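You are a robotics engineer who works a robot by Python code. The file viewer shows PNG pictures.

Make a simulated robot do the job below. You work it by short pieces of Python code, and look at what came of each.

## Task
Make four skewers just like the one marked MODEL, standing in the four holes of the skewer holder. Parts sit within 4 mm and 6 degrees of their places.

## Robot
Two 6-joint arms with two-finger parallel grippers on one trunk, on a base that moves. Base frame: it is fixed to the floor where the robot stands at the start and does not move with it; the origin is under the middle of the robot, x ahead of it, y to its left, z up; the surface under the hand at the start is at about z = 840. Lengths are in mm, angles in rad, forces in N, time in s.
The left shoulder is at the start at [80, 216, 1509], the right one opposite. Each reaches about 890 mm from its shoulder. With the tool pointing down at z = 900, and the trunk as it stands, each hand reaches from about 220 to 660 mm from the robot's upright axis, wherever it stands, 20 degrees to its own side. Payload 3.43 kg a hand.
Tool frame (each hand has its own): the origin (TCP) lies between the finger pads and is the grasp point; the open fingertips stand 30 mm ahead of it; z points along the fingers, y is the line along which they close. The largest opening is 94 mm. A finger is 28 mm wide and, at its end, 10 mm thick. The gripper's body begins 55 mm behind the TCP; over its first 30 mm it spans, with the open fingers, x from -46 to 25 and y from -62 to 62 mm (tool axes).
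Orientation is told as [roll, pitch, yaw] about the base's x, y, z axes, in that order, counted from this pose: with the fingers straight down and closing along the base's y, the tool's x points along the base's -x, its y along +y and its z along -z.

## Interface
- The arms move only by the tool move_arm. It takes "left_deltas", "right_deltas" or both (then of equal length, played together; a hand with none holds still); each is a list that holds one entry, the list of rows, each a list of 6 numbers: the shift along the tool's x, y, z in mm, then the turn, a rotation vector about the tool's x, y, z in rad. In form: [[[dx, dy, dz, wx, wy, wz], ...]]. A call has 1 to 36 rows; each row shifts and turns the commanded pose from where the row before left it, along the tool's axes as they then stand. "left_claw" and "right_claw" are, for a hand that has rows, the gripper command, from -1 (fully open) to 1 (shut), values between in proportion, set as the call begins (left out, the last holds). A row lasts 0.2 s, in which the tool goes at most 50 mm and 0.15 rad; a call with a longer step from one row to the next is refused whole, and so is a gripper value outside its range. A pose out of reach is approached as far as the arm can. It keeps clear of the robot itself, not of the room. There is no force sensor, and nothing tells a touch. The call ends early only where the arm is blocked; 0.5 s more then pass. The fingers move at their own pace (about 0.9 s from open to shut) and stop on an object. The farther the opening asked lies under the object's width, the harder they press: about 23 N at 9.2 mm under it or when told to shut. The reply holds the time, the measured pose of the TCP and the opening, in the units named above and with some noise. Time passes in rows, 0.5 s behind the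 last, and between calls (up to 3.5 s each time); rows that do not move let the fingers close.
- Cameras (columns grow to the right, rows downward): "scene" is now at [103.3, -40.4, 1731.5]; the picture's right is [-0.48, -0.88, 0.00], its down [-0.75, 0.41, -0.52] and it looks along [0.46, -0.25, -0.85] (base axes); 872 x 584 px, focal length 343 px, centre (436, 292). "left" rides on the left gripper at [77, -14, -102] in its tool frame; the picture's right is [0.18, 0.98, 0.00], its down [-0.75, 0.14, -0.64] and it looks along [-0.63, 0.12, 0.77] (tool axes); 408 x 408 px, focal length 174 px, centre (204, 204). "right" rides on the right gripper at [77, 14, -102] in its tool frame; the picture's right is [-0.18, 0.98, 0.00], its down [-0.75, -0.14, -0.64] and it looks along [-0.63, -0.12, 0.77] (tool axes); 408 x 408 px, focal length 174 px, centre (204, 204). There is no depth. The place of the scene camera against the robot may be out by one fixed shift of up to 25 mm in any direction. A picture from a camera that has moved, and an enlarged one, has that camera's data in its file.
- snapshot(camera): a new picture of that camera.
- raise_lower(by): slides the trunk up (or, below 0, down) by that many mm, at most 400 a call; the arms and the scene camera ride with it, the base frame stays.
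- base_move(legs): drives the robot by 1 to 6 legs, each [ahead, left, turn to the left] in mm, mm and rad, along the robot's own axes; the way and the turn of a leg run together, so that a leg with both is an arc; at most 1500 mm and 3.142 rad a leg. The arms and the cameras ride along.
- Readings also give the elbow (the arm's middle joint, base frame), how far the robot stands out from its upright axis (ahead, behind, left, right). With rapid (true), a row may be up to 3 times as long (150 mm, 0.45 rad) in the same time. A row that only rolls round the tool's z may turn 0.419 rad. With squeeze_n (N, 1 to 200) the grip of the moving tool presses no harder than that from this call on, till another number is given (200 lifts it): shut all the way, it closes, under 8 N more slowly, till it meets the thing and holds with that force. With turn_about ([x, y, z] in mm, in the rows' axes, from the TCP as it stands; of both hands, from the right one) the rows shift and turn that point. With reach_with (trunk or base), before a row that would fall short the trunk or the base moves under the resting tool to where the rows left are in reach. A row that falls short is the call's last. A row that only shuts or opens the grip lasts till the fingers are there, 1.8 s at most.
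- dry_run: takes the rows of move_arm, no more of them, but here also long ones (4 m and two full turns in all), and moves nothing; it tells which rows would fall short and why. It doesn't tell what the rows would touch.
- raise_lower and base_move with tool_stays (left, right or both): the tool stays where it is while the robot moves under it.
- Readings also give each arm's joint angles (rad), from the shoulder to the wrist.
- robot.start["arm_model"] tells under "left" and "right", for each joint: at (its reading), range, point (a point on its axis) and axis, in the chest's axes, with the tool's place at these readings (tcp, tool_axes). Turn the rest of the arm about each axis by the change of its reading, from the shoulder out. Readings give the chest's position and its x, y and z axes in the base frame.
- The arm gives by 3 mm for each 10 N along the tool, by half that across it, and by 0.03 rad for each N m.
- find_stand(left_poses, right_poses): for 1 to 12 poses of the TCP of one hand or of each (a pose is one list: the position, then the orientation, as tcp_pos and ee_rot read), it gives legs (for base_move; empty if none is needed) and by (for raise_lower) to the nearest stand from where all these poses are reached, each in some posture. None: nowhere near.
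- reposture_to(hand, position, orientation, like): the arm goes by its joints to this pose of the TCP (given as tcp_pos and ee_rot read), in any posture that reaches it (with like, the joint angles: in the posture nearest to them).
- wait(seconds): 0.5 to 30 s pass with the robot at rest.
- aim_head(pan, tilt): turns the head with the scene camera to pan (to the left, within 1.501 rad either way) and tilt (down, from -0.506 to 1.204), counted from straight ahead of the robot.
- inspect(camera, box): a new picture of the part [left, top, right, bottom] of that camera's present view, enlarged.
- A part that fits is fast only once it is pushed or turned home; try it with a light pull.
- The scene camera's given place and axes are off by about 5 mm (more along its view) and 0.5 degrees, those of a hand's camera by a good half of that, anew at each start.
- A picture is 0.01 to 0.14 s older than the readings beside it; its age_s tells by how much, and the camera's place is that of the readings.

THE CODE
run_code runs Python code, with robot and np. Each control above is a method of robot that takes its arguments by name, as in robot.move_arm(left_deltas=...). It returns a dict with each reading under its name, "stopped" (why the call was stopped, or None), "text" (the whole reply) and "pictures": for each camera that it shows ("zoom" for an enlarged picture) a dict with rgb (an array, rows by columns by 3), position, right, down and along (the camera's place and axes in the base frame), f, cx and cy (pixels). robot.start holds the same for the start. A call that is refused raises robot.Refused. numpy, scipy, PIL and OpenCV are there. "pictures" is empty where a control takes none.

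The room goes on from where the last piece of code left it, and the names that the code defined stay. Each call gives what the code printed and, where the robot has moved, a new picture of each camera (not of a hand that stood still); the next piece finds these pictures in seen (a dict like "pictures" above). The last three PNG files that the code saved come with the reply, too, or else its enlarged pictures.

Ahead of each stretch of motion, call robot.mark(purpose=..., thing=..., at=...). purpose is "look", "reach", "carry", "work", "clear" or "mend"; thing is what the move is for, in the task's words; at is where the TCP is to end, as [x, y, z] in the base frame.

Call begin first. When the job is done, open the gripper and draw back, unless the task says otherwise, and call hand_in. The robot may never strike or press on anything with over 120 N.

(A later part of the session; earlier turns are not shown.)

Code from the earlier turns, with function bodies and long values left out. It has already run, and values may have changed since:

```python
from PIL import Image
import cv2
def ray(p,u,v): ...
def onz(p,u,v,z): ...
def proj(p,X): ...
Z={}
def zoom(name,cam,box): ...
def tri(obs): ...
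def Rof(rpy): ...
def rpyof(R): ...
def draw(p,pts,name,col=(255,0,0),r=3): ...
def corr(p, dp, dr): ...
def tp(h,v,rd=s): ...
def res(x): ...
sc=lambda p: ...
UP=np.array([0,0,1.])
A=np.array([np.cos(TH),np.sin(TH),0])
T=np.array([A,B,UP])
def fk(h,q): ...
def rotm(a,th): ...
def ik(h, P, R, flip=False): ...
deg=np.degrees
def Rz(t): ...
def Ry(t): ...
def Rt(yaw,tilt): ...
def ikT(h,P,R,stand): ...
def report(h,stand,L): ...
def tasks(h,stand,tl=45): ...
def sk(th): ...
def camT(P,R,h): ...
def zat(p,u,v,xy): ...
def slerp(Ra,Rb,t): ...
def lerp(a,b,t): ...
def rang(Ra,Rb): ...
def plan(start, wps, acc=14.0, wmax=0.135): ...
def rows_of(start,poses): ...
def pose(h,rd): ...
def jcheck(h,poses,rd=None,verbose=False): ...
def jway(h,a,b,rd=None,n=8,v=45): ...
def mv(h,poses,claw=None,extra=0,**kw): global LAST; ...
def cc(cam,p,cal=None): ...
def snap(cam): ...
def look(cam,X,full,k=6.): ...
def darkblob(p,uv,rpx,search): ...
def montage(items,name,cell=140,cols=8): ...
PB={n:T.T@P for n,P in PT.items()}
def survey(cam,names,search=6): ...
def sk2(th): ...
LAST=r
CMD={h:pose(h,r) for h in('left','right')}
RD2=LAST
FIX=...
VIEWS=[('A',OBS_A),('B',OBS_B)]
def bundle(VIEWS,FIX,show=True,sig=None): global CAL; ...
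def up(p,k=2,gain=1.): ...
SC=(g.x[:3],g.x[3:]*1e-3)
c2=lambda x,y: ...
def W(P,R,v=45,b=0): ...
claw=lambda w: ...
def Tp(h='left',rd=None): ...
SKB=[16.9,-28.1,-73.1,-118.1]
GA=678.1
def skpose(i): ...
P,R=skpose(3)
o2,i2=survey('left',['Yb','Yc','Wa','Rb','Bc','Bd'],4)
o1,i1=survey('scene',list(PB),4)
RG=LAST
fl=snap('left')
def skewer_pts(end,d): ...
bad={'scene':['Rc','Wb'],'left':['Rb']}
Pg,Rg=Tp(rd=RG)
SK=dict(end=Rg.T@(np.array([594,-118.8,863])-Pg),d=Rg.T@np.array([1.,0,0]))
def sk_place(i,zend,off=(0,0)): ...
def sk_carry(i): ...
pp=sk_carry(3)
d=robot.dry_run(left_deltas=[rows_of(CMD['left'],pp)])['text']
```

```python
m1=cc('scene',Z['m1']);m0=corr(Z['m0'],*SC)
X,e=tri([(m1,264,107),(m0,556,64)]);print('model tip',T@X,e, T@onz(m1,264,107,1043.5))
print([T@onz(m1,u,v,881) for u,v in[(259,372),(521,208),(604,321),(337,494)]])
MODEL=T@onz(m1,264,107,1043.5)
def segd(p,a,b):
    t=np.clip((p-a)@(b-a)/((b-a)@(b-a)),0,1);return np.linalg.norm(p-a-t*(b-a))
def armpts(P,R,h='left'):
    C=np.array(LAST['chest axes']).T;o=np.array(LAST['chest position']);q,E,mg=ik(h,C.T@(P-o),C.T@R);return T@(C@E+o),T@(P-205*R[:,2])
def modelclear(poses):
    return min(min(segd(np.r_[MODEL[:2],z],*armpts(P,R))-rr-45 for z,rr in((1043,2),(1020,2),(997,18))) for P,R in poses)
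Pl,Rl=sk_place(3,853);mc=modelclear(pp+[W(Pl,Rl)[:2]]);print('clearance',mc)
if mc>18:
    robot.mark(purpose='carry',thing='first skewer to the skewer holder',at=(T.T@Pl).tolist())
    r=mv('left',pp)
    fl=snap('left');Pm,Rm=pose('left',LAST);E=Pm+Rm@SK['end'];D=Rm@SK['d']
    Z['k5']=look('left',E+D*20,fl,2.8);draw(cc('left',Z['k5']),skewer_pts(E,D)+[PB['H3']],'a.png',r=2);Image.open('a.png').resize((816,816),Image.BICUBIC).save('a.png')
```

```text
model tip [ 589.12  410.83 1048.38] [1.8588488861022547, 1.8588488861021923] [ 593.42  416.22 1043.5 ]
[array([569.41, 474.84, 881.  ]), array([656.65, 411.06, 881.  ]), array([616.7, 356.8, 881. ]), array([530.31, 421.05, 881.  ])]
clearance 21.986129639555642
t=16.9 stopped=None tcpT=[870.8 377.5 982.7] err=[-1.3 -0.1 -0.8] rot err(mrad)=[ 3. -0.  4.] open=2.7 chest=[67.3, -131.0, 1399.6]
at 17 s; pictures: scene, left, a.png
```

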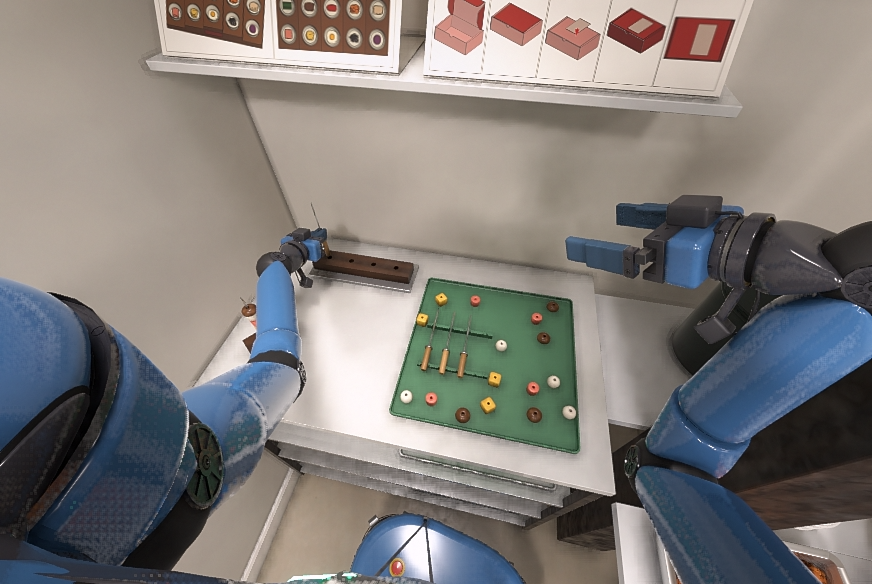

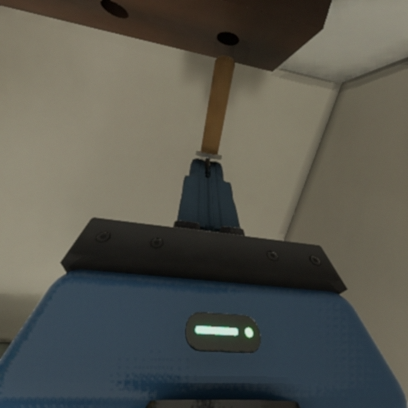

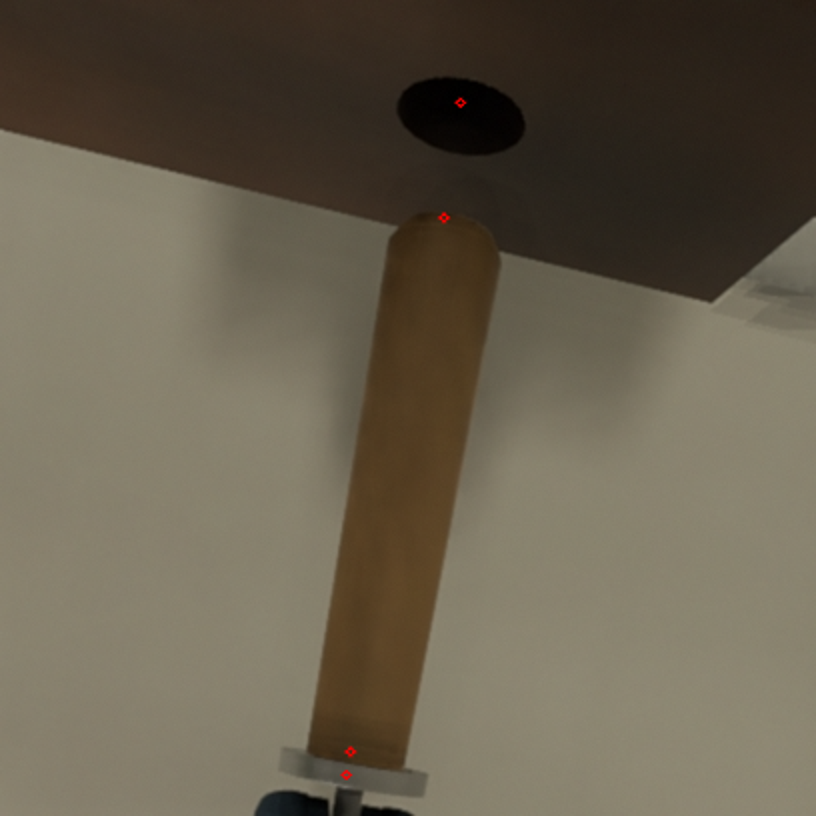

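```python
o1,i1=survey('scene',list(PB),3);o2,i2=survey('left',['H2','H3'],4);o3,i3=survey('right',['H0','H1','H2','H3'],6)
montage(i1+i2+i3,'c.png')
fs=snap('scene');fr=snap('right')
Z['k6']=look('scene',E+D*95,fs,6);Z['k7']=look('right',E+D*90,fr,6)
pts=[E+D*t for t in(0,60.5,63.6,189.6)]+[PB['H3']]
draw(cc('scene',Z['k6']),pts,'a.png',r=2);Image.open('a.png').crop((286,0,586,584)).resize((600,1168),Image.BICUBIC).save('a.png')
draw(cc('right',Z['k7']),pts,'b.png',r=1);Image.open('b.png').resize((1224,1224),Image.BICUBIC).save('b.png')
Image.fromarray(fr['rgb']).save('fr.png')
Image.open('c.png').save('c.png');Image.open('a.png').save('a.png');Image.open('b.png').save('b.png')
```

```text
at 17 s; pictures: c.png, a.png, b.png
```

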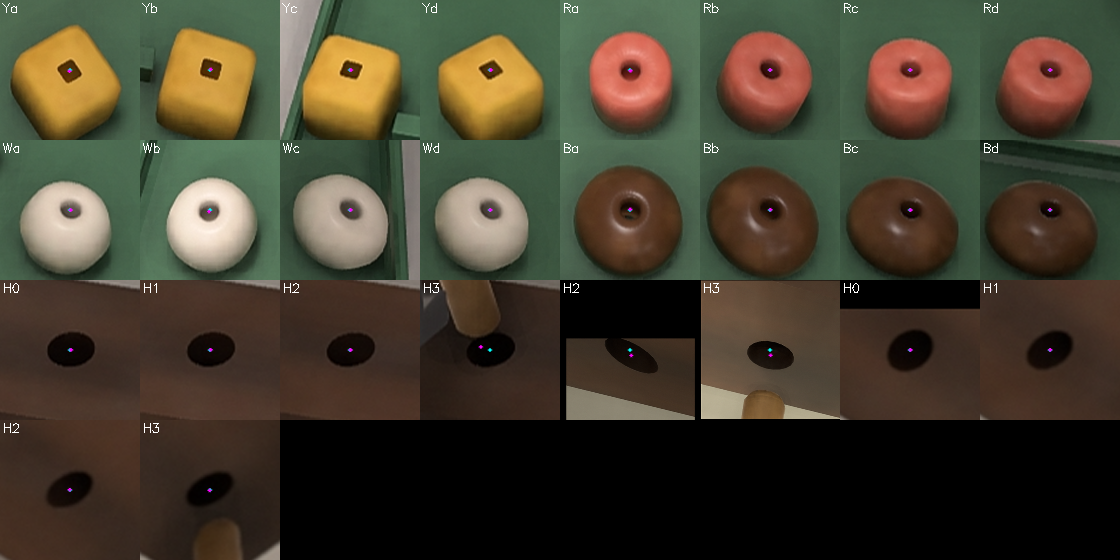

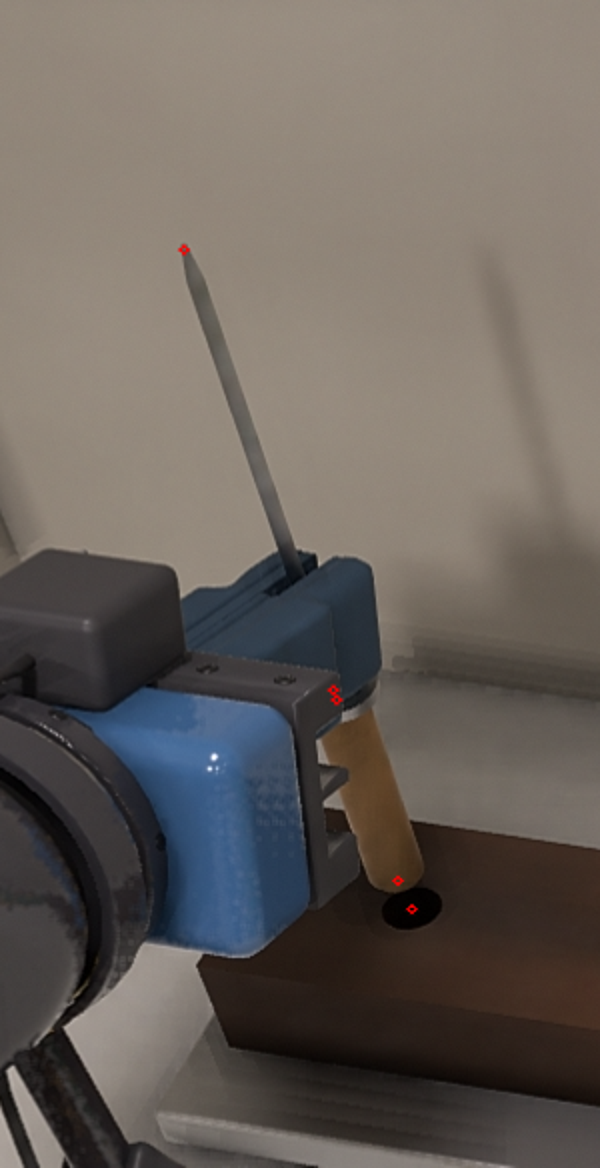

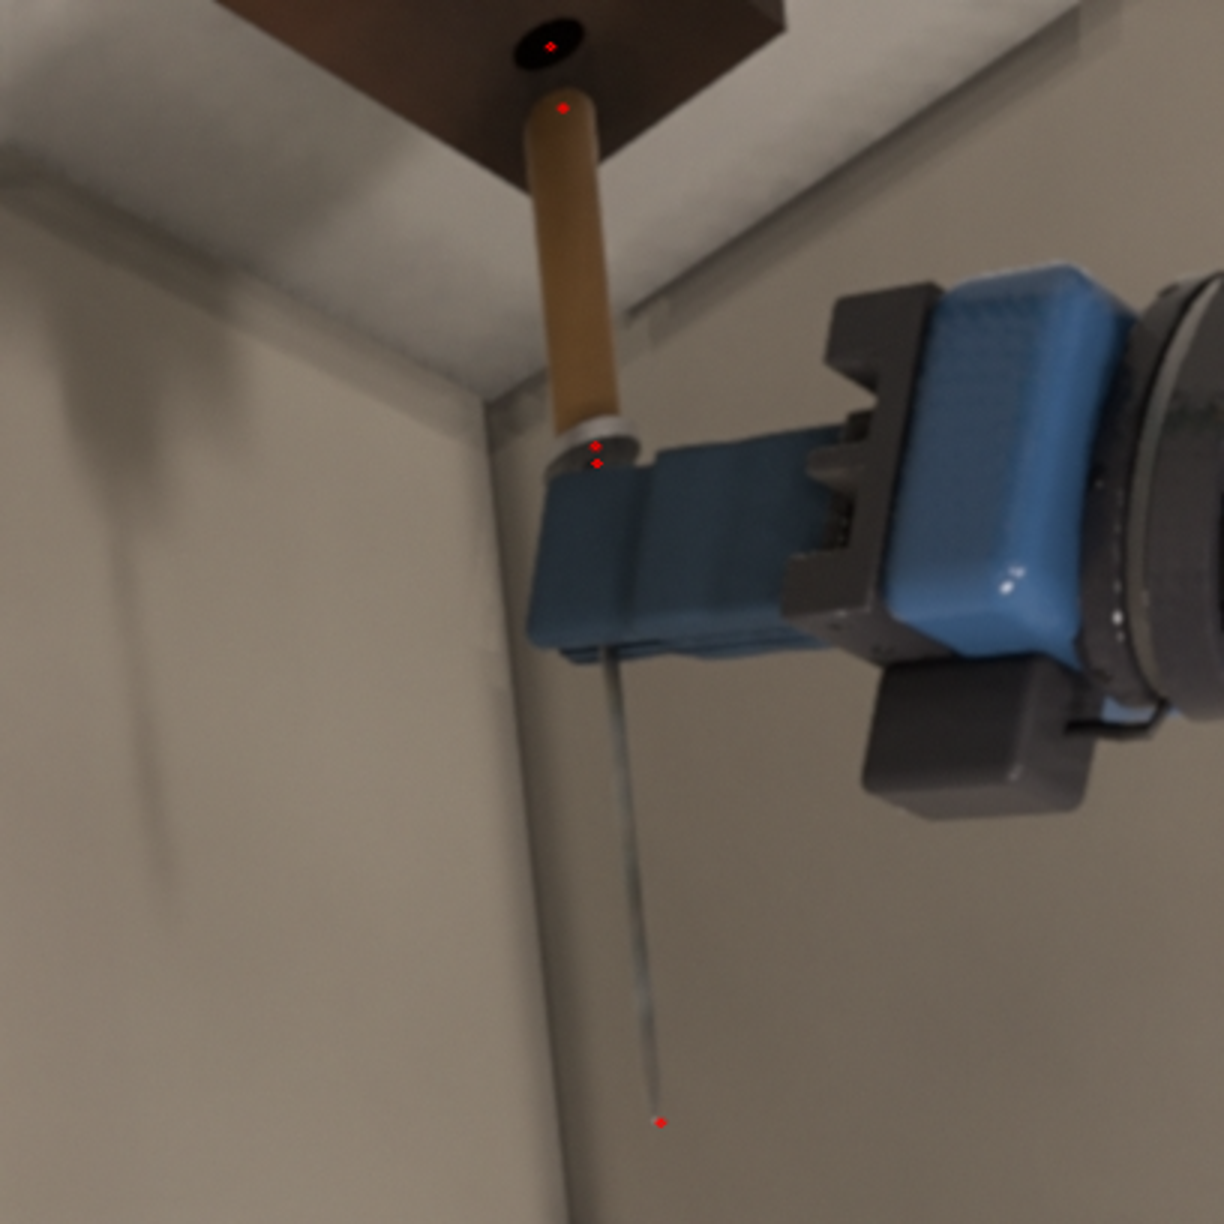

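```python
for p,rd in((Z['k2'],RD2),(Z['k4'],RG),(Z['k5'],LAST)):
    P,R=pose('left',rd);print(R.T@(p['position']-P),(R.T@p['along']*1000).round(),(R.T@p['down']*1000).round(),p['f'],p['cx'],p['cy'],p['age_s'])
print(LAST['text'])
x=robot.inspect(camera='left',box=[150,10,295,155]);print(x['text'])
```

```text
[  77.01  -14.51 -102.38] [-630.  118.  768.] [-754.  142. -641.] 695.7 76.0 524.0 0.031
[  78.62  -13.76 -103.26] [-632.  118.  766.] [-753.  140. -643.] 489.4 174.5 441.8 0.053
[  76.12  -13.26 -102.08] [-630.  118.  768.] [-754.  142. -641.] 489.4 163.2 523.4 0.034
t: 16.9
left_tcp_pos: [947.5, 55.1, 982.7]
left_ee_rot: [0.009, -1.218, -0.355]
left_opening: 2.7
left_joint angles: [0.721, 0.539, 0.0, 0.979, 1.014, -0.611, -1.129]
left_elbow: [460.3, 58.1, 1109.2]
right_tcp_pos: [468.2, -428.7, 1346.4]
right_ee_rot: [-0.002, -1.115, 0.527]
right_opening: 94.0
right_joint angles: [0.009, 0.625, 0.0, 2.374, 1.002, -1.951, -0.134]
right_elbow: [240.7, -479.9, 1126.0]
left joints allow a turn about the tool's z of: [1.745, -4.014]
trunk travel left (down, up): [-731.0, 109.0]
robot x, y, heading: [64.8, -132.0, -0.521]
stands out: [705.0, 408.0, 641.0, 338.0]
chest position: [67.3, -131.0, 1399.6]
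chest axes: [[0.8675, -0.4975, -0.0003], [0.4975, 0.8675, -0.0001], [0.0003, -0.0001, 1.0]]
head pan, tilt: [0.38, 0.878]
2.81 times; it has an f, cx and cy of its own
at 17 s; pictures: 209_zoom.png
```

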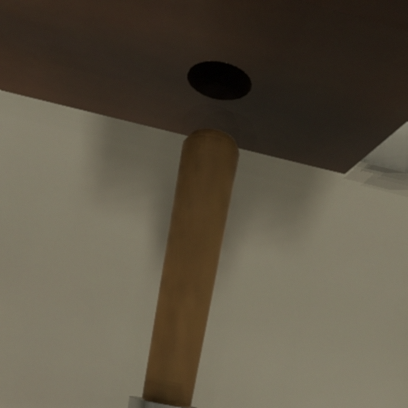

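```python
bad={'scene':['H3'],'left':['H2'],'right':[]}
VIEWS.append(('D',[o for o in o1+o2+o3 if o[0] not in bad[o[1]]]))
def cmdT(h='left'): return T@CMD[h][0],T@CMD[h][1]
P0,R0_=cmdT();Ph=P0+[1.0,-0.5,0]
pp=plan(CMD['left'],[W(Ph+[0,0,-7],R0_,8,3),W(Ph+[0,0,-20],R0_,6)])
r=mv('left',pp)
def views3(X,k=(4,6,6),name='a.png',pts=(),size=400):
    ims=[];out={}
    for cam,kk in zip(('left','right','scene'),k):
        p=look(cam,X,snap(cam),kk);out[cam]=p
        if p is None: continue
        q=cc(cam,p);uv=proj(q,X);sca=q['f']/((X-q['position'])@q['along']);half=min(45*sca,204);s_=size/(2*half)
        M=np.array([[s_,0,size/2-.5-(uv[0]-.5)*s_],[0,s_,size/2-.5-(uv[1]-.5)*s_]]);im=cv2.warpAffine(np.clip(p['rgb']*1.4,0,255).astype(np.uint8),M,(size,size),flags=cv2.INTER_CUBIC)
        for Y in pts:
            m=(proj(q,Y)-uv)*s_+size/2-.5;cv2.circle(im,(int(m[0]*16),int(m[1]*16)),24,(0,255,255),-1,cv2.LINE_AA,4)
        ims.append(im if cam=='scene' else im[::-1,::-1])
    Image.fromarray(np.hstack(ims)).save(name);return out
views3(PB['H3']+[0,0,15],pts=[PB['H3']])
P,R=pose('left',LAST);print(R.T@(snap('left')['position']-P))
```

```text
t=18.5 stopped=None tcpT=[871.1 377.1 963.7] err=[-2.  -0.   0.2] rot err(mrad)=[3. 1. 4.] open=2.7 chest=[67.4, -130.9, 1399.6]
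[  75.84  -14.   -102.43]
at 19 s; pictures: scene, left, a.png
```

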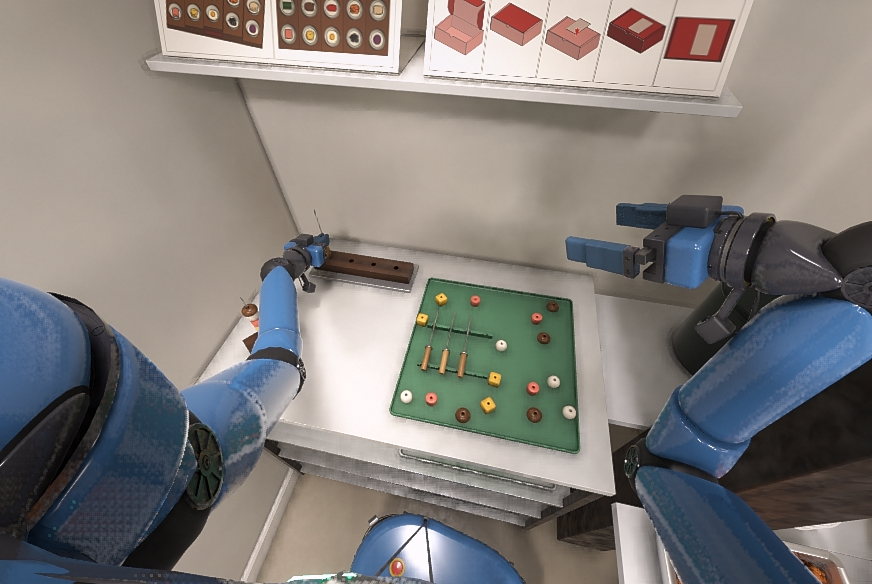

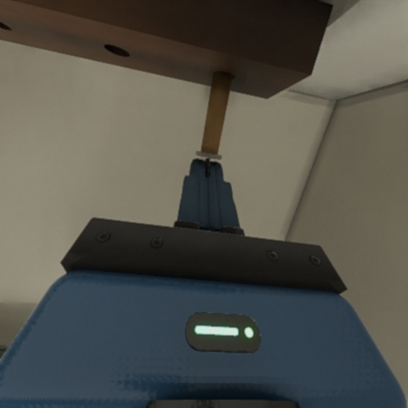

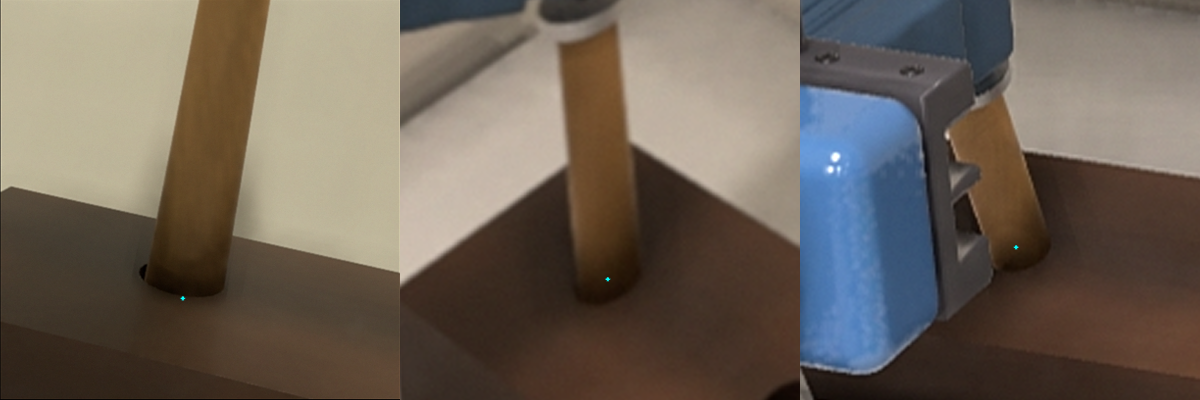

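```python
def circ(C,d,r,n=40):
    d=d/np.linalg.norm(d);e1=np.cross(d,[0.3,0.9,0.1]);e1/=np.linalg.norm(e1);e2=np.cross(d,e1);t=np.linspace(0,2*np.pi,n,endpoint=False)
    return C+r*(np.outer(np.cos(t),e1)+np.outer(np.sin(t),e2))
def projn(p,X):
    q=np.asarray(X)-p['position'];z=q@p['along'];return np.stack([p['cx']+p['f']*(q@p['right'])/z,p['cy']+p['f']*(q@p['down'])/z],-1)
def overlay(cam,p,curves,k=2,gain=1.4,flip=True,q=None):
    im=up(p,k,gain);q=q or cc(cam,p)
    for c in curves:
        for m in projn(q,c)*k-.5: cv2.circle(im,(int(m[0]*16),int(m[1]*16)),12,(0,255,255),-1,cv2.LINE_AA,4)
    return im[::-1,::-1] if flip and cam!='scene' else im
Pm,Rm=pose('left',LAST);E=Pm+Rm@SK['end'];D=Rm@SK['d']
cur=[circ(PB['H3'],UP,7.7,24),circ(E+D*60.5,D,10.6,24),circ(PB['H2'],UP,7.7,24)]
a=look('left',E+D*30,snap('left'),2.2);b=look('right',E+D*30,snap('right'),6);c=look('scene',E+D*30,snap('scene'),6)
Image.fromarray(overlay('left',a,cur,2)).save('a.png');Image.fromarray(overlay('right',b,cur,2)).save('b.png');Image.fromarray(overlay('scene',c,cur,2)[300:900,500:1400]).save('c.png')
print(T@E,T@D)
```

```text
[887.58 377.45 873.21] [ 0. -0.  1.]
at 19 s; pictures: a.png, b.png, c.png
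```

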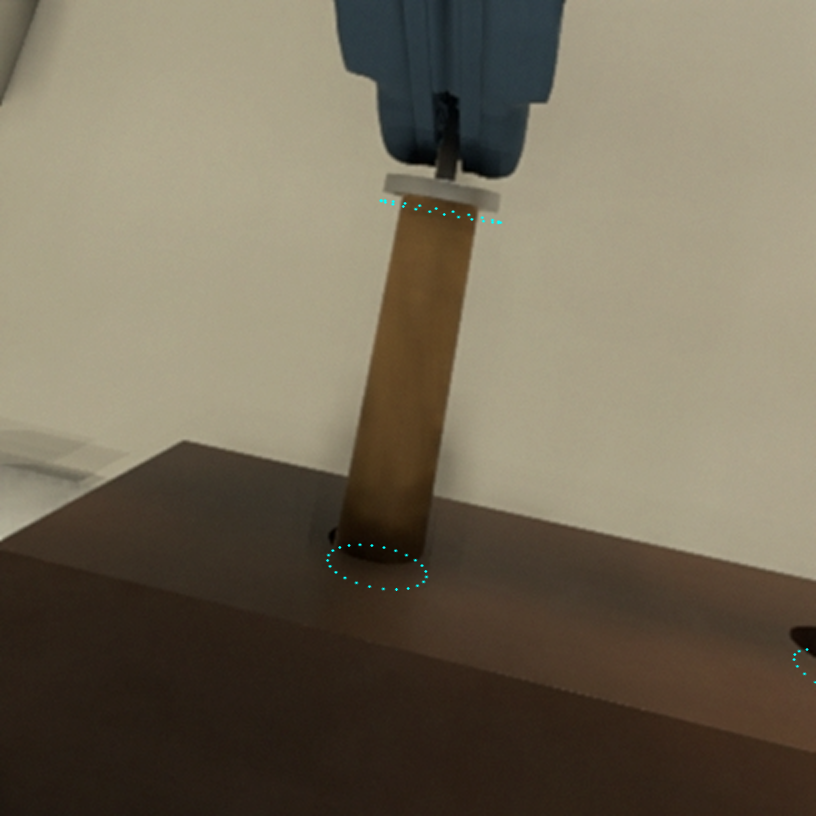

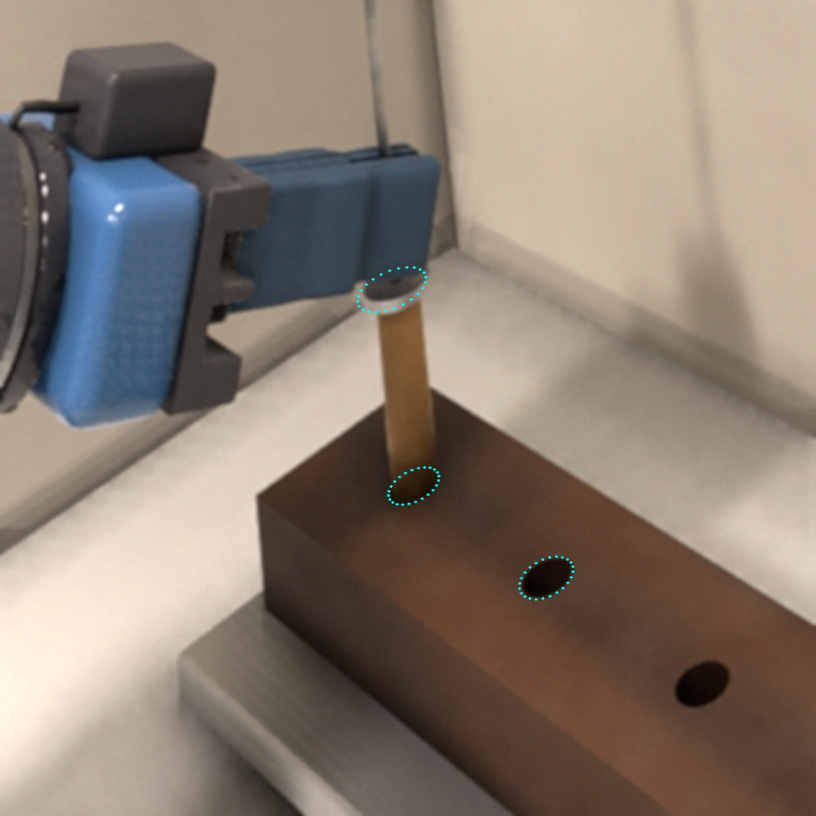

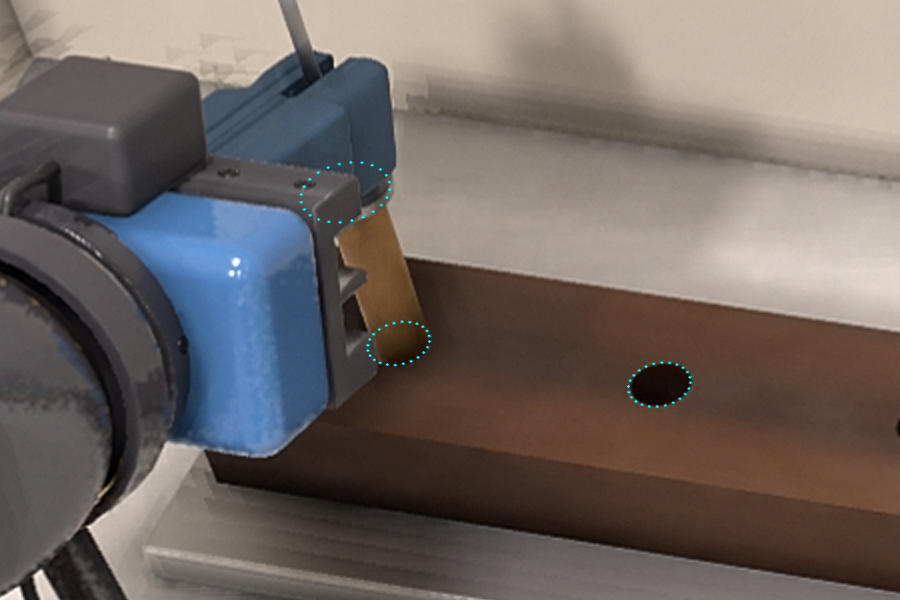

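```python
o2,i2=survey('left',['H0','H1','H2'],7);o3,i3=survey('right',['H0','H1','H2'],4);o1,i1=survey('scene',['H0','H1','H2'],3)
montage(i2+i3+i1,'a.png')
VIEWS.append(('E',o2+o3+o1))
FIX=[(c,p,X,uv,sg*(1.5 if c=='left' else 1)) for c,p,X,uv,sg in FIX]
bundle(VIEWS,FIX,sig={'A':5})
```

```text
cost 34.062762909254175 n 336
scene [ -3.47  -7.68 -11.94  -6.78  -0.67   5.06] sd [1.01 1.48 0.84 1.38 1.7  1.58]
left [ 0.38  1.57 -0.54  3.8  -2.21  4.  ] sd [0.36 0.37 0.44 1.71 1.41 1.66]
right [-0.56  1.34 -0.03 -7.02 -0.45  1.21] sd [1.51 2.06 1.5  2.35 2.36 2.39]
z {'B': np.float64(862.26), 'H': np.float64(881.6), 'R': np.float64(867.46), 'W': np.float64(869.72), 'Y': np.float64(871.65)} [0.72 0.63 0.74 0.72 0.58]
Ba [509.41 -93.6  862.26] [0.47 0.47]
Bb [ 543.26 -250.92  862.26] [0.45 0.47]
Bc [ 751.75 -268.91  862.26] [0.51 0.64]
Bd [ 861.05 -292.65  862.26] [0.66 0.85]
H0 [889.86 168.93 881.6 ] [0.92 0.53]
H1 [890.04 239.06 881.6 ] [1.03 0.53]
H2 [890.31 309.26 881.6 ] [1.14 0.53]
H3 [890.57 379.21 881.6 ] [1.29 0.51]
Ra [528.42 -17.19 867.46] [0.52 0.48]
Rb [ 601.5  -243.99  867.46] [0.43 0.47]
Rc [831.8  -77.34 867.46] [0.73 0.55]
Rd [ 805.75 -247.78  867.46] [0.61 0.71]
Wa [ 702.05 -161.93  869.72] [0.46 0.43]
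Wb [522.88  40.12 869.72] [0.6  0.56]
Wc [ 561.82 -325.36  869.72] [0.52 0.52]
Wd [ 629.07 -291.48  869.72] [0.46 0.51]
Ya [ 540.51 -145.85  871.65] [0.43 0.42]
Yb [ 605.71 -154.24  871.65] [0.4  0.37]
Yc [737.98  53.43 871.65] [0.65 0.39]
Yd [816.42  17.17 871.65] [0.67 0.47]
[('B', 'Ya', 'left', array([ 0.49, -1.01])), ('C', 'Yb', 'left', array([-0.11,  0.6 ])), ('D', 'H3', 'left', array([0.16, 0.6 ])), ('E', 'H2', 'left', array([-0.61, -0.72])), ('fix', 'left', array([ 1. , -0.1])), ('fix', 'left', array([ 0.6, -0.7])), ('fix', 'left', array([-2.4, -1.7])), ('fix', 'left', array([-3.2, -0.5])), ('fix', 'scene', array([-2.5,  2. ])), ('fix', 'scene', array([-2.5,  2. ])), ('fix', 'scene', array([-1. ,  1.4]))]
{('A', 'left'): array([-1.63, -0.25,  0.62, -0.09, -0.55, -0.98]), ('A', 'scene'): array([-0.16, -0.28,  0.16,  0.06, -0.22,  0.09]), ('B', 'left'): array([-0.02,  0.26,  0.09,  0.07,  0.42,  0.08]), ('B', 'right'): array([ 0.01, -0.01,  0.01, -0.09, -0.05, -0.04]), ('B', 'scene'): array([ 0.03, -0.01, -0.01,  0.03,  0.19, -0.  ]), ('C', 'left'): array([ 0.18, -0.03, -0.21, -0.11, -0.11,  0.01]), ('C', 'scene'): array([-0.04, -0.02,  0.06,  0.06,  0.11, -0.07]), ('D', 'left'): array([ 0.11,  0.07,  0.23, -0.32,  0.05,  0.09]), ('D', 'right'): array([ 0.  , -0.  ,  0.  ,  0.01,  0.03, -0.03]), ('D', 'scene'): array([ 0.01, -0.03,  0.02,  0.05,  0.08,  0.01]), ('E', 'left'): array([-0.29, -0.17, -0.28,  0.41, -0.29, -0.06]), ('E', 'right'): array([-0.01,  0.  , -0.  , -0.02,  0.01,  0.1 ]), ('E', 'scene'): array([ 0.01, -0.  ,  0.01,  0.11,  0.01,  0.04])}
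at 19 s; pictures: a.png
```

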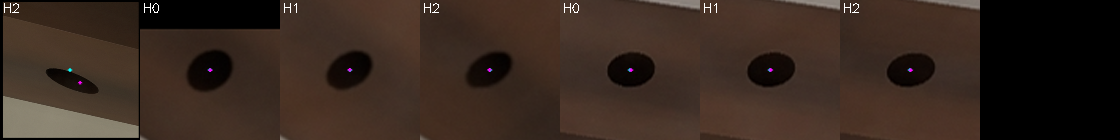

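```python
P0,R0_=cmdT()
pp=plan(CMD['left'],[W(P0+[0.3,0.7,-21],R0_,7)])
r=mv('left',pp)
Pm,Rm=pose('left',LAST);E=Pm+Rm@SK['end'];D=Rm@SK['d'];print(T@E)
cur=[circ(PB['H3'],UP,7.7,24),circ(E+D*60.5,D,10.6,24),[E+D*189.6]]
a=look('left',E+D*50,snap('left'),2.8);b=look('right',E+D*105,snap('right'),6)
Image.fromarray(np.hstack([overlay('left',a,cur,1.5),overlay('right',b,cur,1.5)])).save('a.png')
```

```text
t=19.6 stopped=None tcpT=[870.8 377.8 942.6] err=[-2.6  0.   0.1] rot err(mrad)=[2. 3. 3.] open=2.7 chest=[67.4, -130.9, 1399.6]
[887.12 378.07 852.08]
at 20 s; pictures: scene, left, a.png
```

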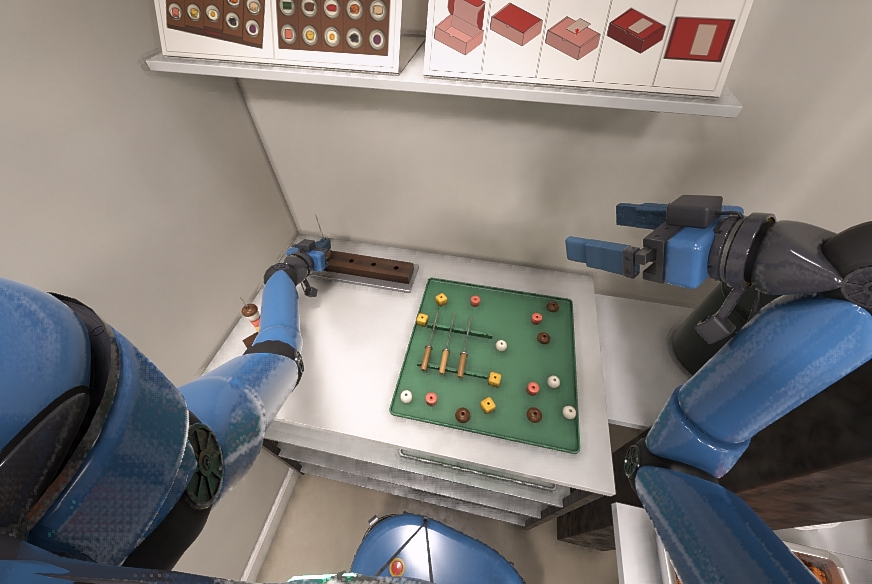

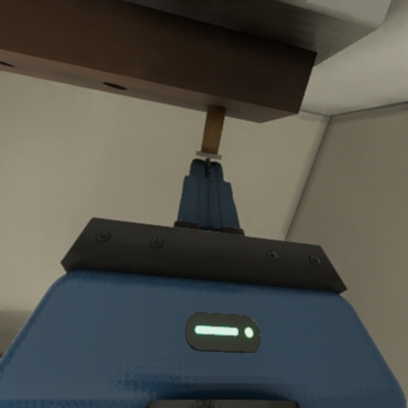

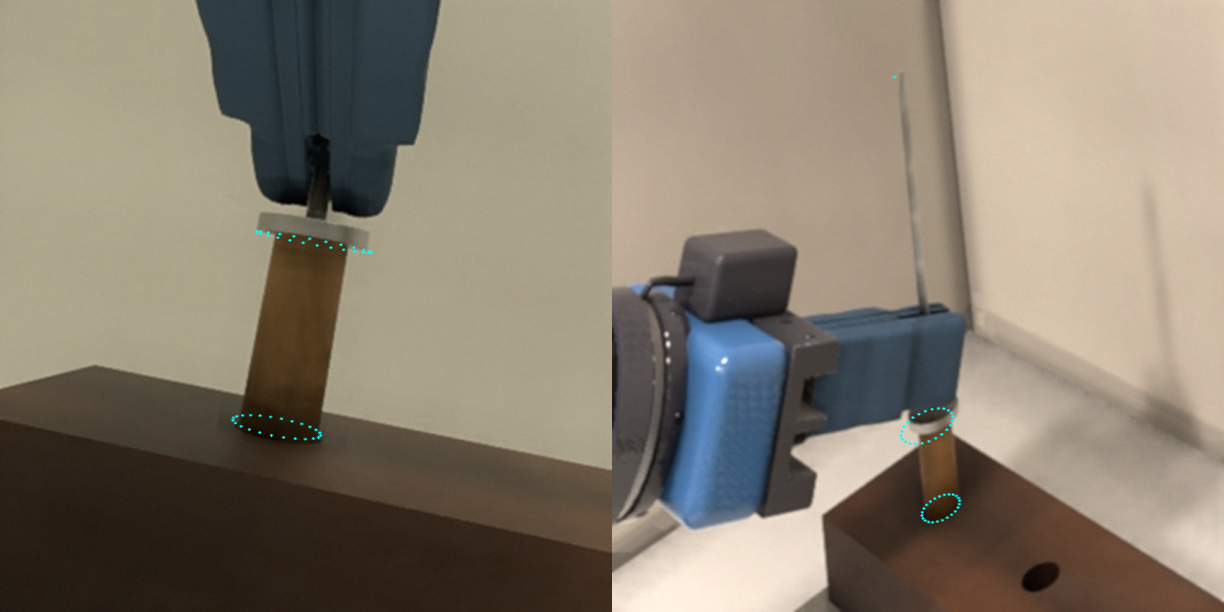

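```python
P0,R0_=cmdT()
r=mv('left',plan(CMD['left'],[W(P0+[0,0,-3],R0_,4)]))
Pm,Rm=pose('left',LAST);E=Pm+Rm@SK['end'];D=Rm@SK['d'];print(T@E)
cur=[circ(PB['H3'],UP,7.7,24),circ(E+D*60.5,D,10.6,24),[E+D*189.6]]
a2=look('left',E+D*53,snap('left'),2.8);b2=look('right',E+D*108,snap('right'),6)
print(a['cx'],a['cy'],a2['cx'],a2['cy'],b['cx'],b['cy'],b2['cx'],b2['cy'])
Image.fromarray(np.hstack([overlay('left',a2,cur,1.5),overlay('right',b2,cur,1.5)])).save('a.png')
```

```text
t=20.2 stopped=None tcpT=[870.6 378.5 941.2] err=[-2.8  0.7  1.7] rot err(mrad)=[2. 1. 1.] open=2.7 chest=[65.8, -131.6, 1398.9]
[887.16 378.7  850.71]
185.7 391.1 180.1 379.9 -36.0 1104.0 -36.0 1104.0
at 20 s; pictures: scene, a.png
```

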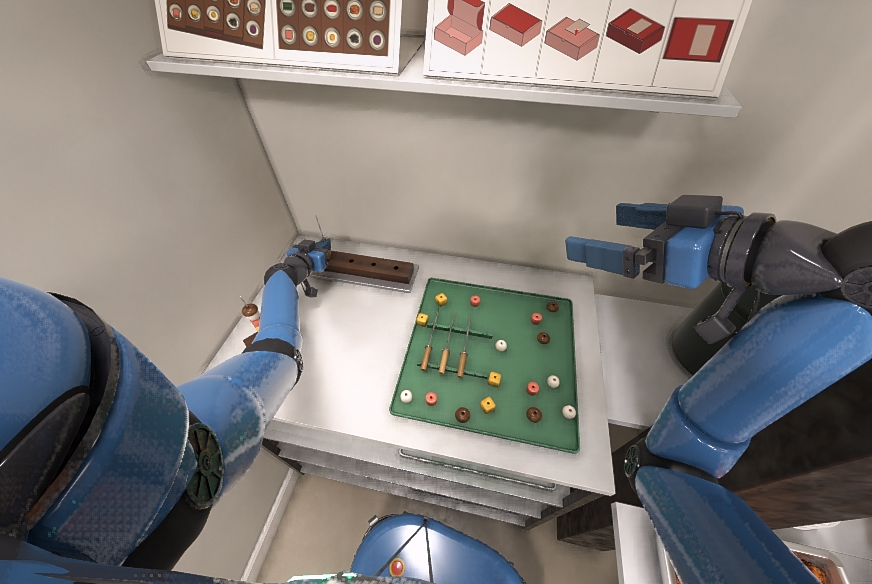

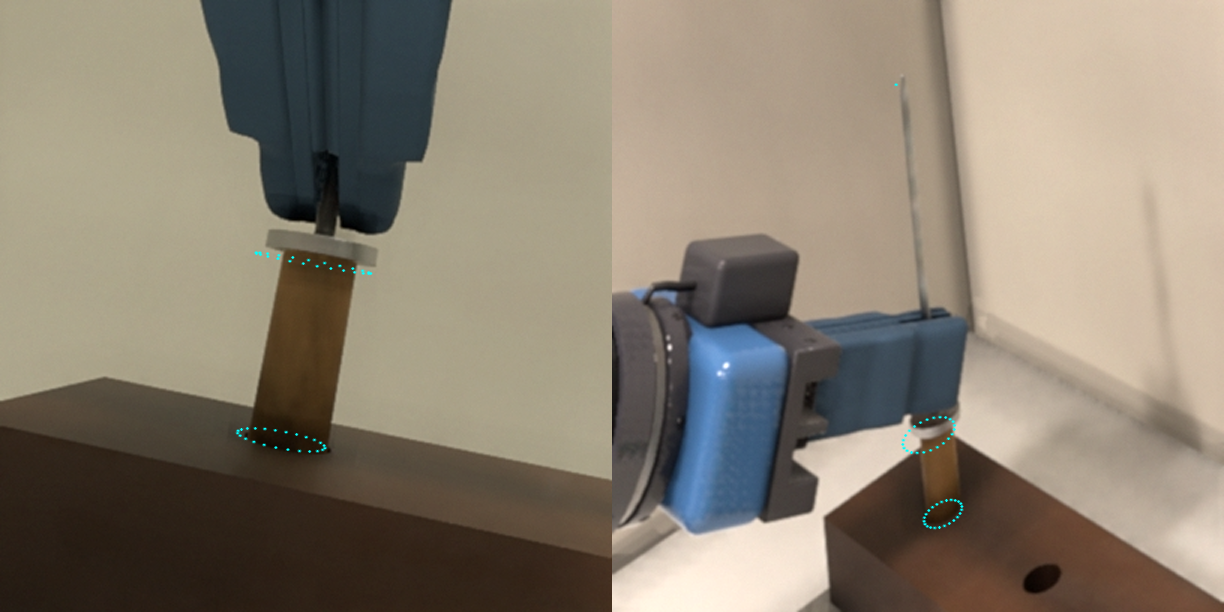

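```python
SEATZ=943.0;print(cmdT()[0], sk_place(3,853)[0])
def sk_release_next(i):
    P0,R0_=cmdT();P,R=skpose(i)
    return plan(CMD['left'],[W(P0+[-48,0,18],R0_,25,25),W([730,P[1]+75,975],Rt(0,20),45,70),W(P+[-4,0,42],Rt(0,-12),35,22),W(P,R,11)])
P0,R0_=cmdT();robot.mark(purpose='clear',thing='first skewer',at=(T.T@(P0+[-48,0,20])).tolist())
r=mv('left',plan(CMD['left'],[W(P0+[0,0,2.5],R0_,4)]),claw(22),extra=1)
pp=sk_release_next(2);jcheck('left',pp);print(modelclear(pp))
d=robot.dry_run(left_deltas=[rows_of(CMD['left'],pp)])['text'];print(d)
if d.startswith('every') and r['left_opening']>15:
    robot.mark(purpose='reach',thing='second skewer',at=pp[-1][0].tolist())
    r=mv('left',pp)
    fl=snap('left');p=look('left',T.T@np.array([650,SKB[2],863]),fl,2.8)
    im1=overlay('left',p,[[T.T@np.array([a,SKB[2],863]) for a in(594,654.5,657.6,678,700)]],1.5)
    b=look('right',PB['H3']+[0,0,80],snap('right'),6);im2=overlay('right',b,[[PB['H3']+[0,0,z] for z in(0,33,80,120,162)]],1.5)
    Image.fromarray(np.hstack([im1,im2])).save('a.png')
```

```text
[873.4  377.83 939.48] [873.97 379.21 943.48]
t=21.1 stopped=None tcpT=[872.5 379.4 942.3] err=[-0.9  1.6  0.3] rot err(mrad)=[ 1. -0.  2.] open=22.0 chest=[68.7, -131.9, 1399.6]
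  21 rows, min reach margin 30, min joint margin 3.7, max joint step 16
10.691098287004323
every row is in reach
t=25.7 stopped=None tcpT=[684.7 -73.5 881.8] err=[-0.  -0.4  0.5] rot err(mrad)=[ 4. -2.  2.] open=22.0 chest=[68.9, -132.2, 1399.6]
at 26 s; pictures: scene, left, a.png
```

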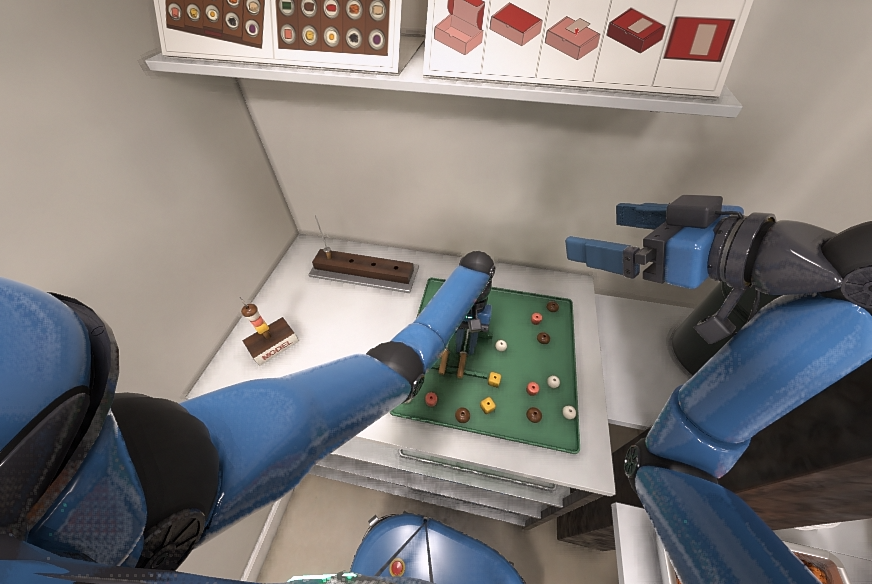

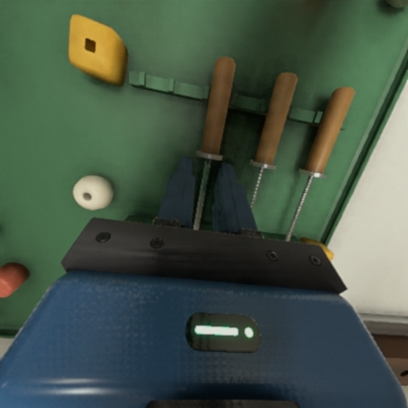

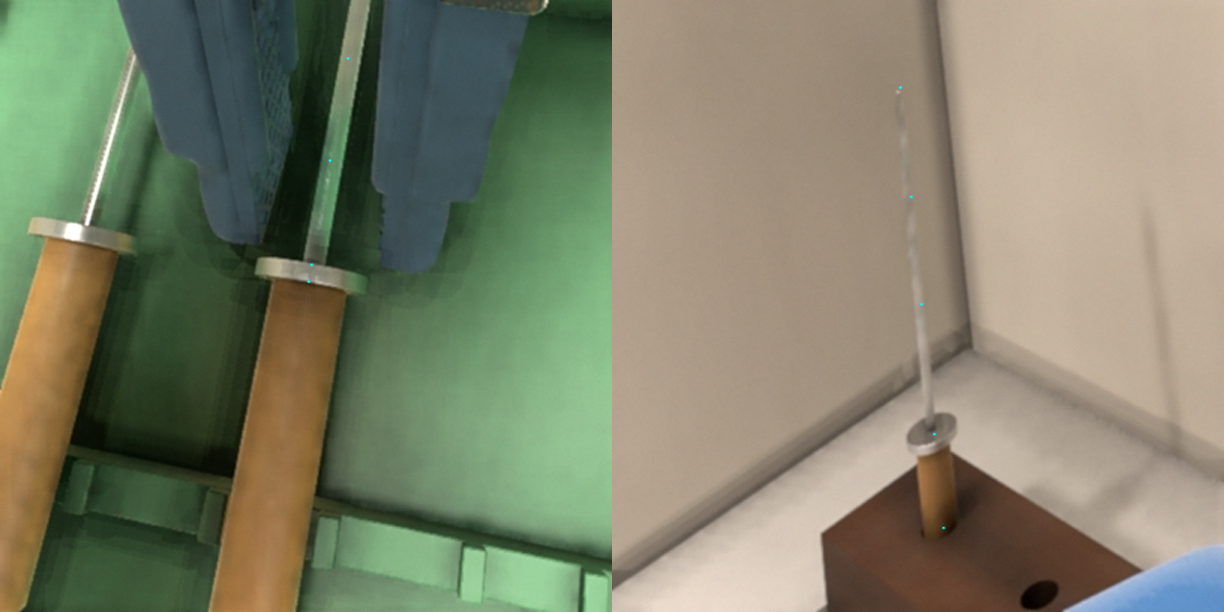

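```python
from scipy.ndimage import map_coordinates,gaussian_filter1d
def samp(img,uv): return np.stack([map_coordinates(img[...,c],[uv[...,1]-.5,uv[...,0]-.5],order=1,mode='nearest') for c in range(3)],-1)
def centerline(p,q,X0,D,ts,rad_,search=4.,seg=6.):
    # returns image points of a cylinder's centre line
    img=np.sqrt(p['rgb'].astype(np.float32)+4);out=[]
    for t in ts:
        X=X0+D*t;w=np.cross(D,X-q['position']);w/=np.linalg.norm(w);ss=np.arange(-rad_-search-2,rad_+search+2,.05)
        G=X+ss[None,:,None]*w+np.linspace(-seg/2,seg/2,13)[:,None,None]*D
        uv=projn(q,G)
        if uv.min()<0 or uv[...,0].max()>img.shape[1] or uv[...,1].max()>img.shape[0]: continue
        pr=samp(img,uv).mean(0);pxmm=np.linalg.norm(uv[6,-1]-uv[6,0])/(ss[-1]-ss[0])
        g=np.linalg.norm(gaussian_filter1d(pr,max(.2,.7/pxmm)/.05,axis=0,order=1),axis=1)
        best=None;cs=np.arange(-search,search,.05)
        for rr in rad_+np.arange(-.3,.51,.1):
            sc_=np.sqrt(np.interp(cs-rr,ss,g))+np.sqrt(np.interp(cs+rr,ss,g));i=sc_.argmax()
            if best is None or sc_[i]>best[0]: best=(sc_[i],cs[i],rr)
        out.append((t,projn(q,X+best[1]*w),best[1],best[2],best[0]))
    return out
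def offs(q,uv,X,D=UP):
    # side offset (mm) of the ray through uv from the line (X,D), and the side direction
    o,d=ray(q,*uv);w=np.cross(D,X-o);w/=np.linalg.norm(w);t=(X-o)@d;return (o+d*t-X)@w,w
def handle_offset(i,name='a.png'):
    Pm,Rm=pose('left',LAST);E=Pm+Rm@SK['end'];D=Rm@SK['d'];H=PB[f'H{i}'];Ws=[];ds=[];ims=[]
    for cam,k in(('left',2.6),('right',6),('scene',6)):
        p=look(cam,E+D*(12 if cam=='left' else 25),snap(cam),k);q=cc(cam,p);sca=q['f']/((H-q['position'])@q['along'])
        b=darkblob(p,proj(q,H),6.5*sca,5*sca);cl=centerline(p,q,E,D,np.arange(7,48 if cam!='scene' else 20,5.),7.)
        if b is None or len(cl)<2: continue
        oh,w=offs(q,b[0],H);oc=[offs(q,c[1],H+UP*((E+D*c[0])[2]-H[2]))[0] for c in cl];zz=[(E+D*c[0])[2]-H[2] for c in cl]
        k1=np.polyfit(zz,oc,1);o=np.median(oc[:3])-oh
        print(cam,'dir',(T@w)[:2],'handle-hole',round(o,2),'slope',round(k1[0],4),np.round(np.array(oc)-oh,1),'hole pred err',round(oh,2))
        if cam!='scene': Ws.append((T@w)[:2]);ds.append(o)
        im=up(p,1,1.4)
        for m in [c[1] for c in cl]+[b[0]]: cv2.circle(im,(int((m[0]-.5)*16),int((m[1]-.5)*16)),20,(0,255,255),-1,cv2.LINE_AA,4)
        ims.append(im[::-1,::-1] if cam!='scene' else im[88:496,232:640])
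    Image.fromarray(np.hstack(ims)).save(name);x=np.linalg.solve(np.array(Ws),ds);print('offset a,b',x);return x
r=mv('left',[],1.0,extra=1)
assert 1.5<r['left_opening']<4.5
pp=sk_carry(2);jcheck('left',pp);d=robot.dry_run(left_deltas=[rows_of(CMD['left'],pp)])['text'];print(d,modelclear(pp))
if d.startswith('every'):
    robot.mark(purpose='carry',thing='second skewer to the skewer holder',at=(T.T@sk_place(2,853)[0]).tolist())
    r=mv('left',pp);x=handle_offset(2)
```

```text
t=26.5 stopped=None tcpT=[683.7 -72.8 880.7] err=[-1.   0.3 -0.6] rot err(mrad)=[ 4. -2.  2.] open=3.0 chest=[68.7, -132.0, 1399.6]
  18 rows, min reach margin 44, min joint margin 4.6, max joint step 11
every row is in reach 83.96525971478229
t=30.6 stopped=None tcpT=[872.3 310.2 982.6] err=[-1.4  1.  -0.9] rot err(mrad)=[-3.  3. -1.] open=3.0 chest=[68.6, -131.8, 1399.6]
left dir [-0.08  1.  ] handle-hole 1.82 slope -0.0009 [1.8 1.8 1.8 1.8 1.8 1.8 1.8 1.8 1.8] hole pred err 0.5
right dir [-0.85  0.52] handle-hole 0.2 slope -0.0151 [-0.2  0.6  0.2  0.2  0.4 -0.3 -0.3 -0.3 -0.3] hole pred err 1.25
scene dir [-0.52  0.85] handle-hole -0.69 slope -0.0188 [-0.6 -0.7 -0.8] hole pred err 1.55
offset a,b [0.93 1.9 ]
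at 31 s; pictures: scene, left, a.png
```

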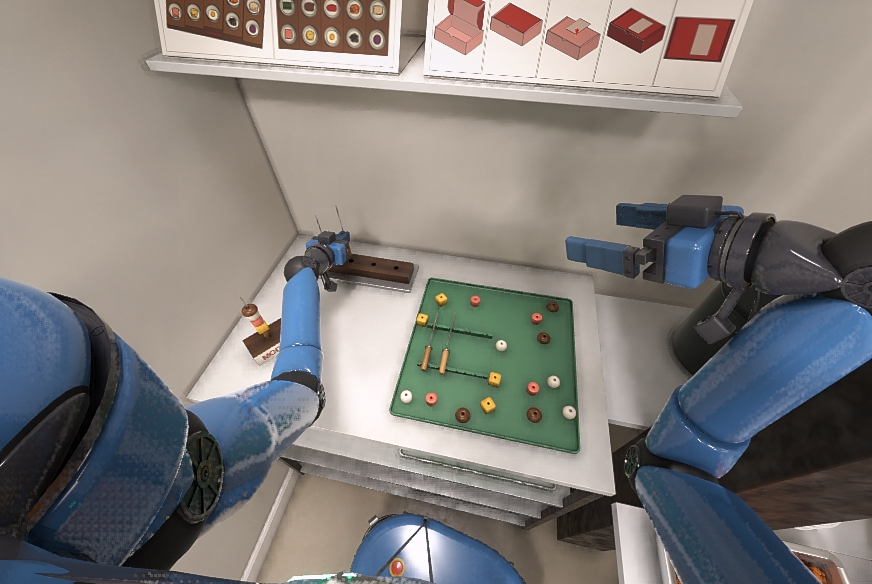

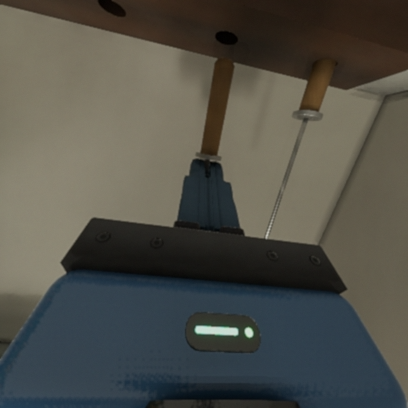

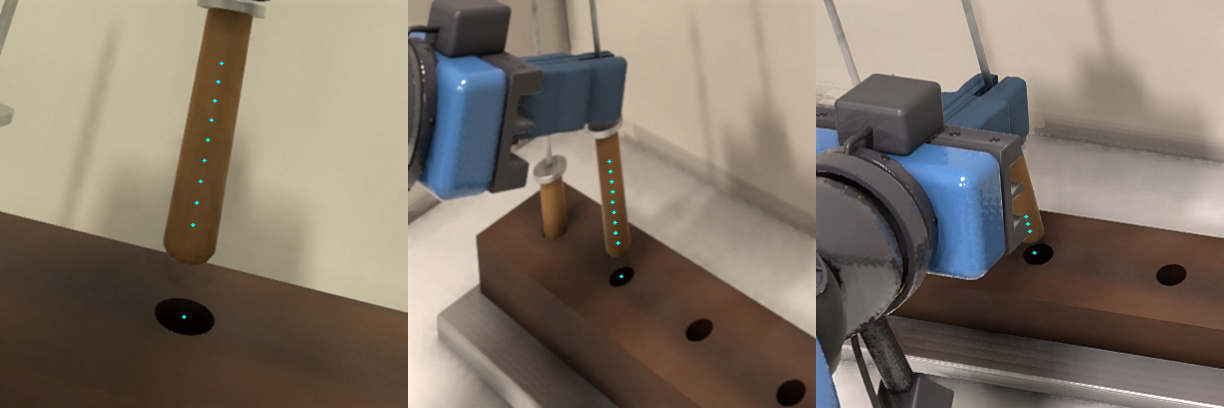

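```python
def sk_insert(i,x):
    P0,R0_=cmdT();Ph=P0-[x[0],x[1],0]
    r=mv('left',plan(CMD['left'],[W(Ph+[0,0,-6],R0_,6,3),W(Ph+[0,0,-17],R0_,5,0),W(np.r_[Ph[:2],941.8],R0_,8)]))
    Pm,Rm=pose('left',LAST);E=Pm+Rm@SK['end'];D=Rm@SK['d'];print(T@E)
    cur=[circ(PB[f'H{i}'],UP,7.7,24),circ(E+D*60.5,D,10.6,24),[E+D*189.6]]
    a2=look('left',E+D*53,snap('left'),2.8);b2=look('right',E+D*108,snap('right'),6)
    Image.fromarray(np.hstack([overlay('left',a2,cur,1.2),overlay('right',b2,cur,1.2)])).save('a.png')
sk_insert(2,x)
```

```text
t=32.6 stopped=None tcpT=[871. 307. 943.] err=[-1.7 -0.3  1.2] rot err(mrad)=[-1.  4. -1.] open=3.0 chest=[68.5, -131.6, 1399.6]
[887.3  306.88 852.46]
at 33 s; pictures: scene, left, a.png
```

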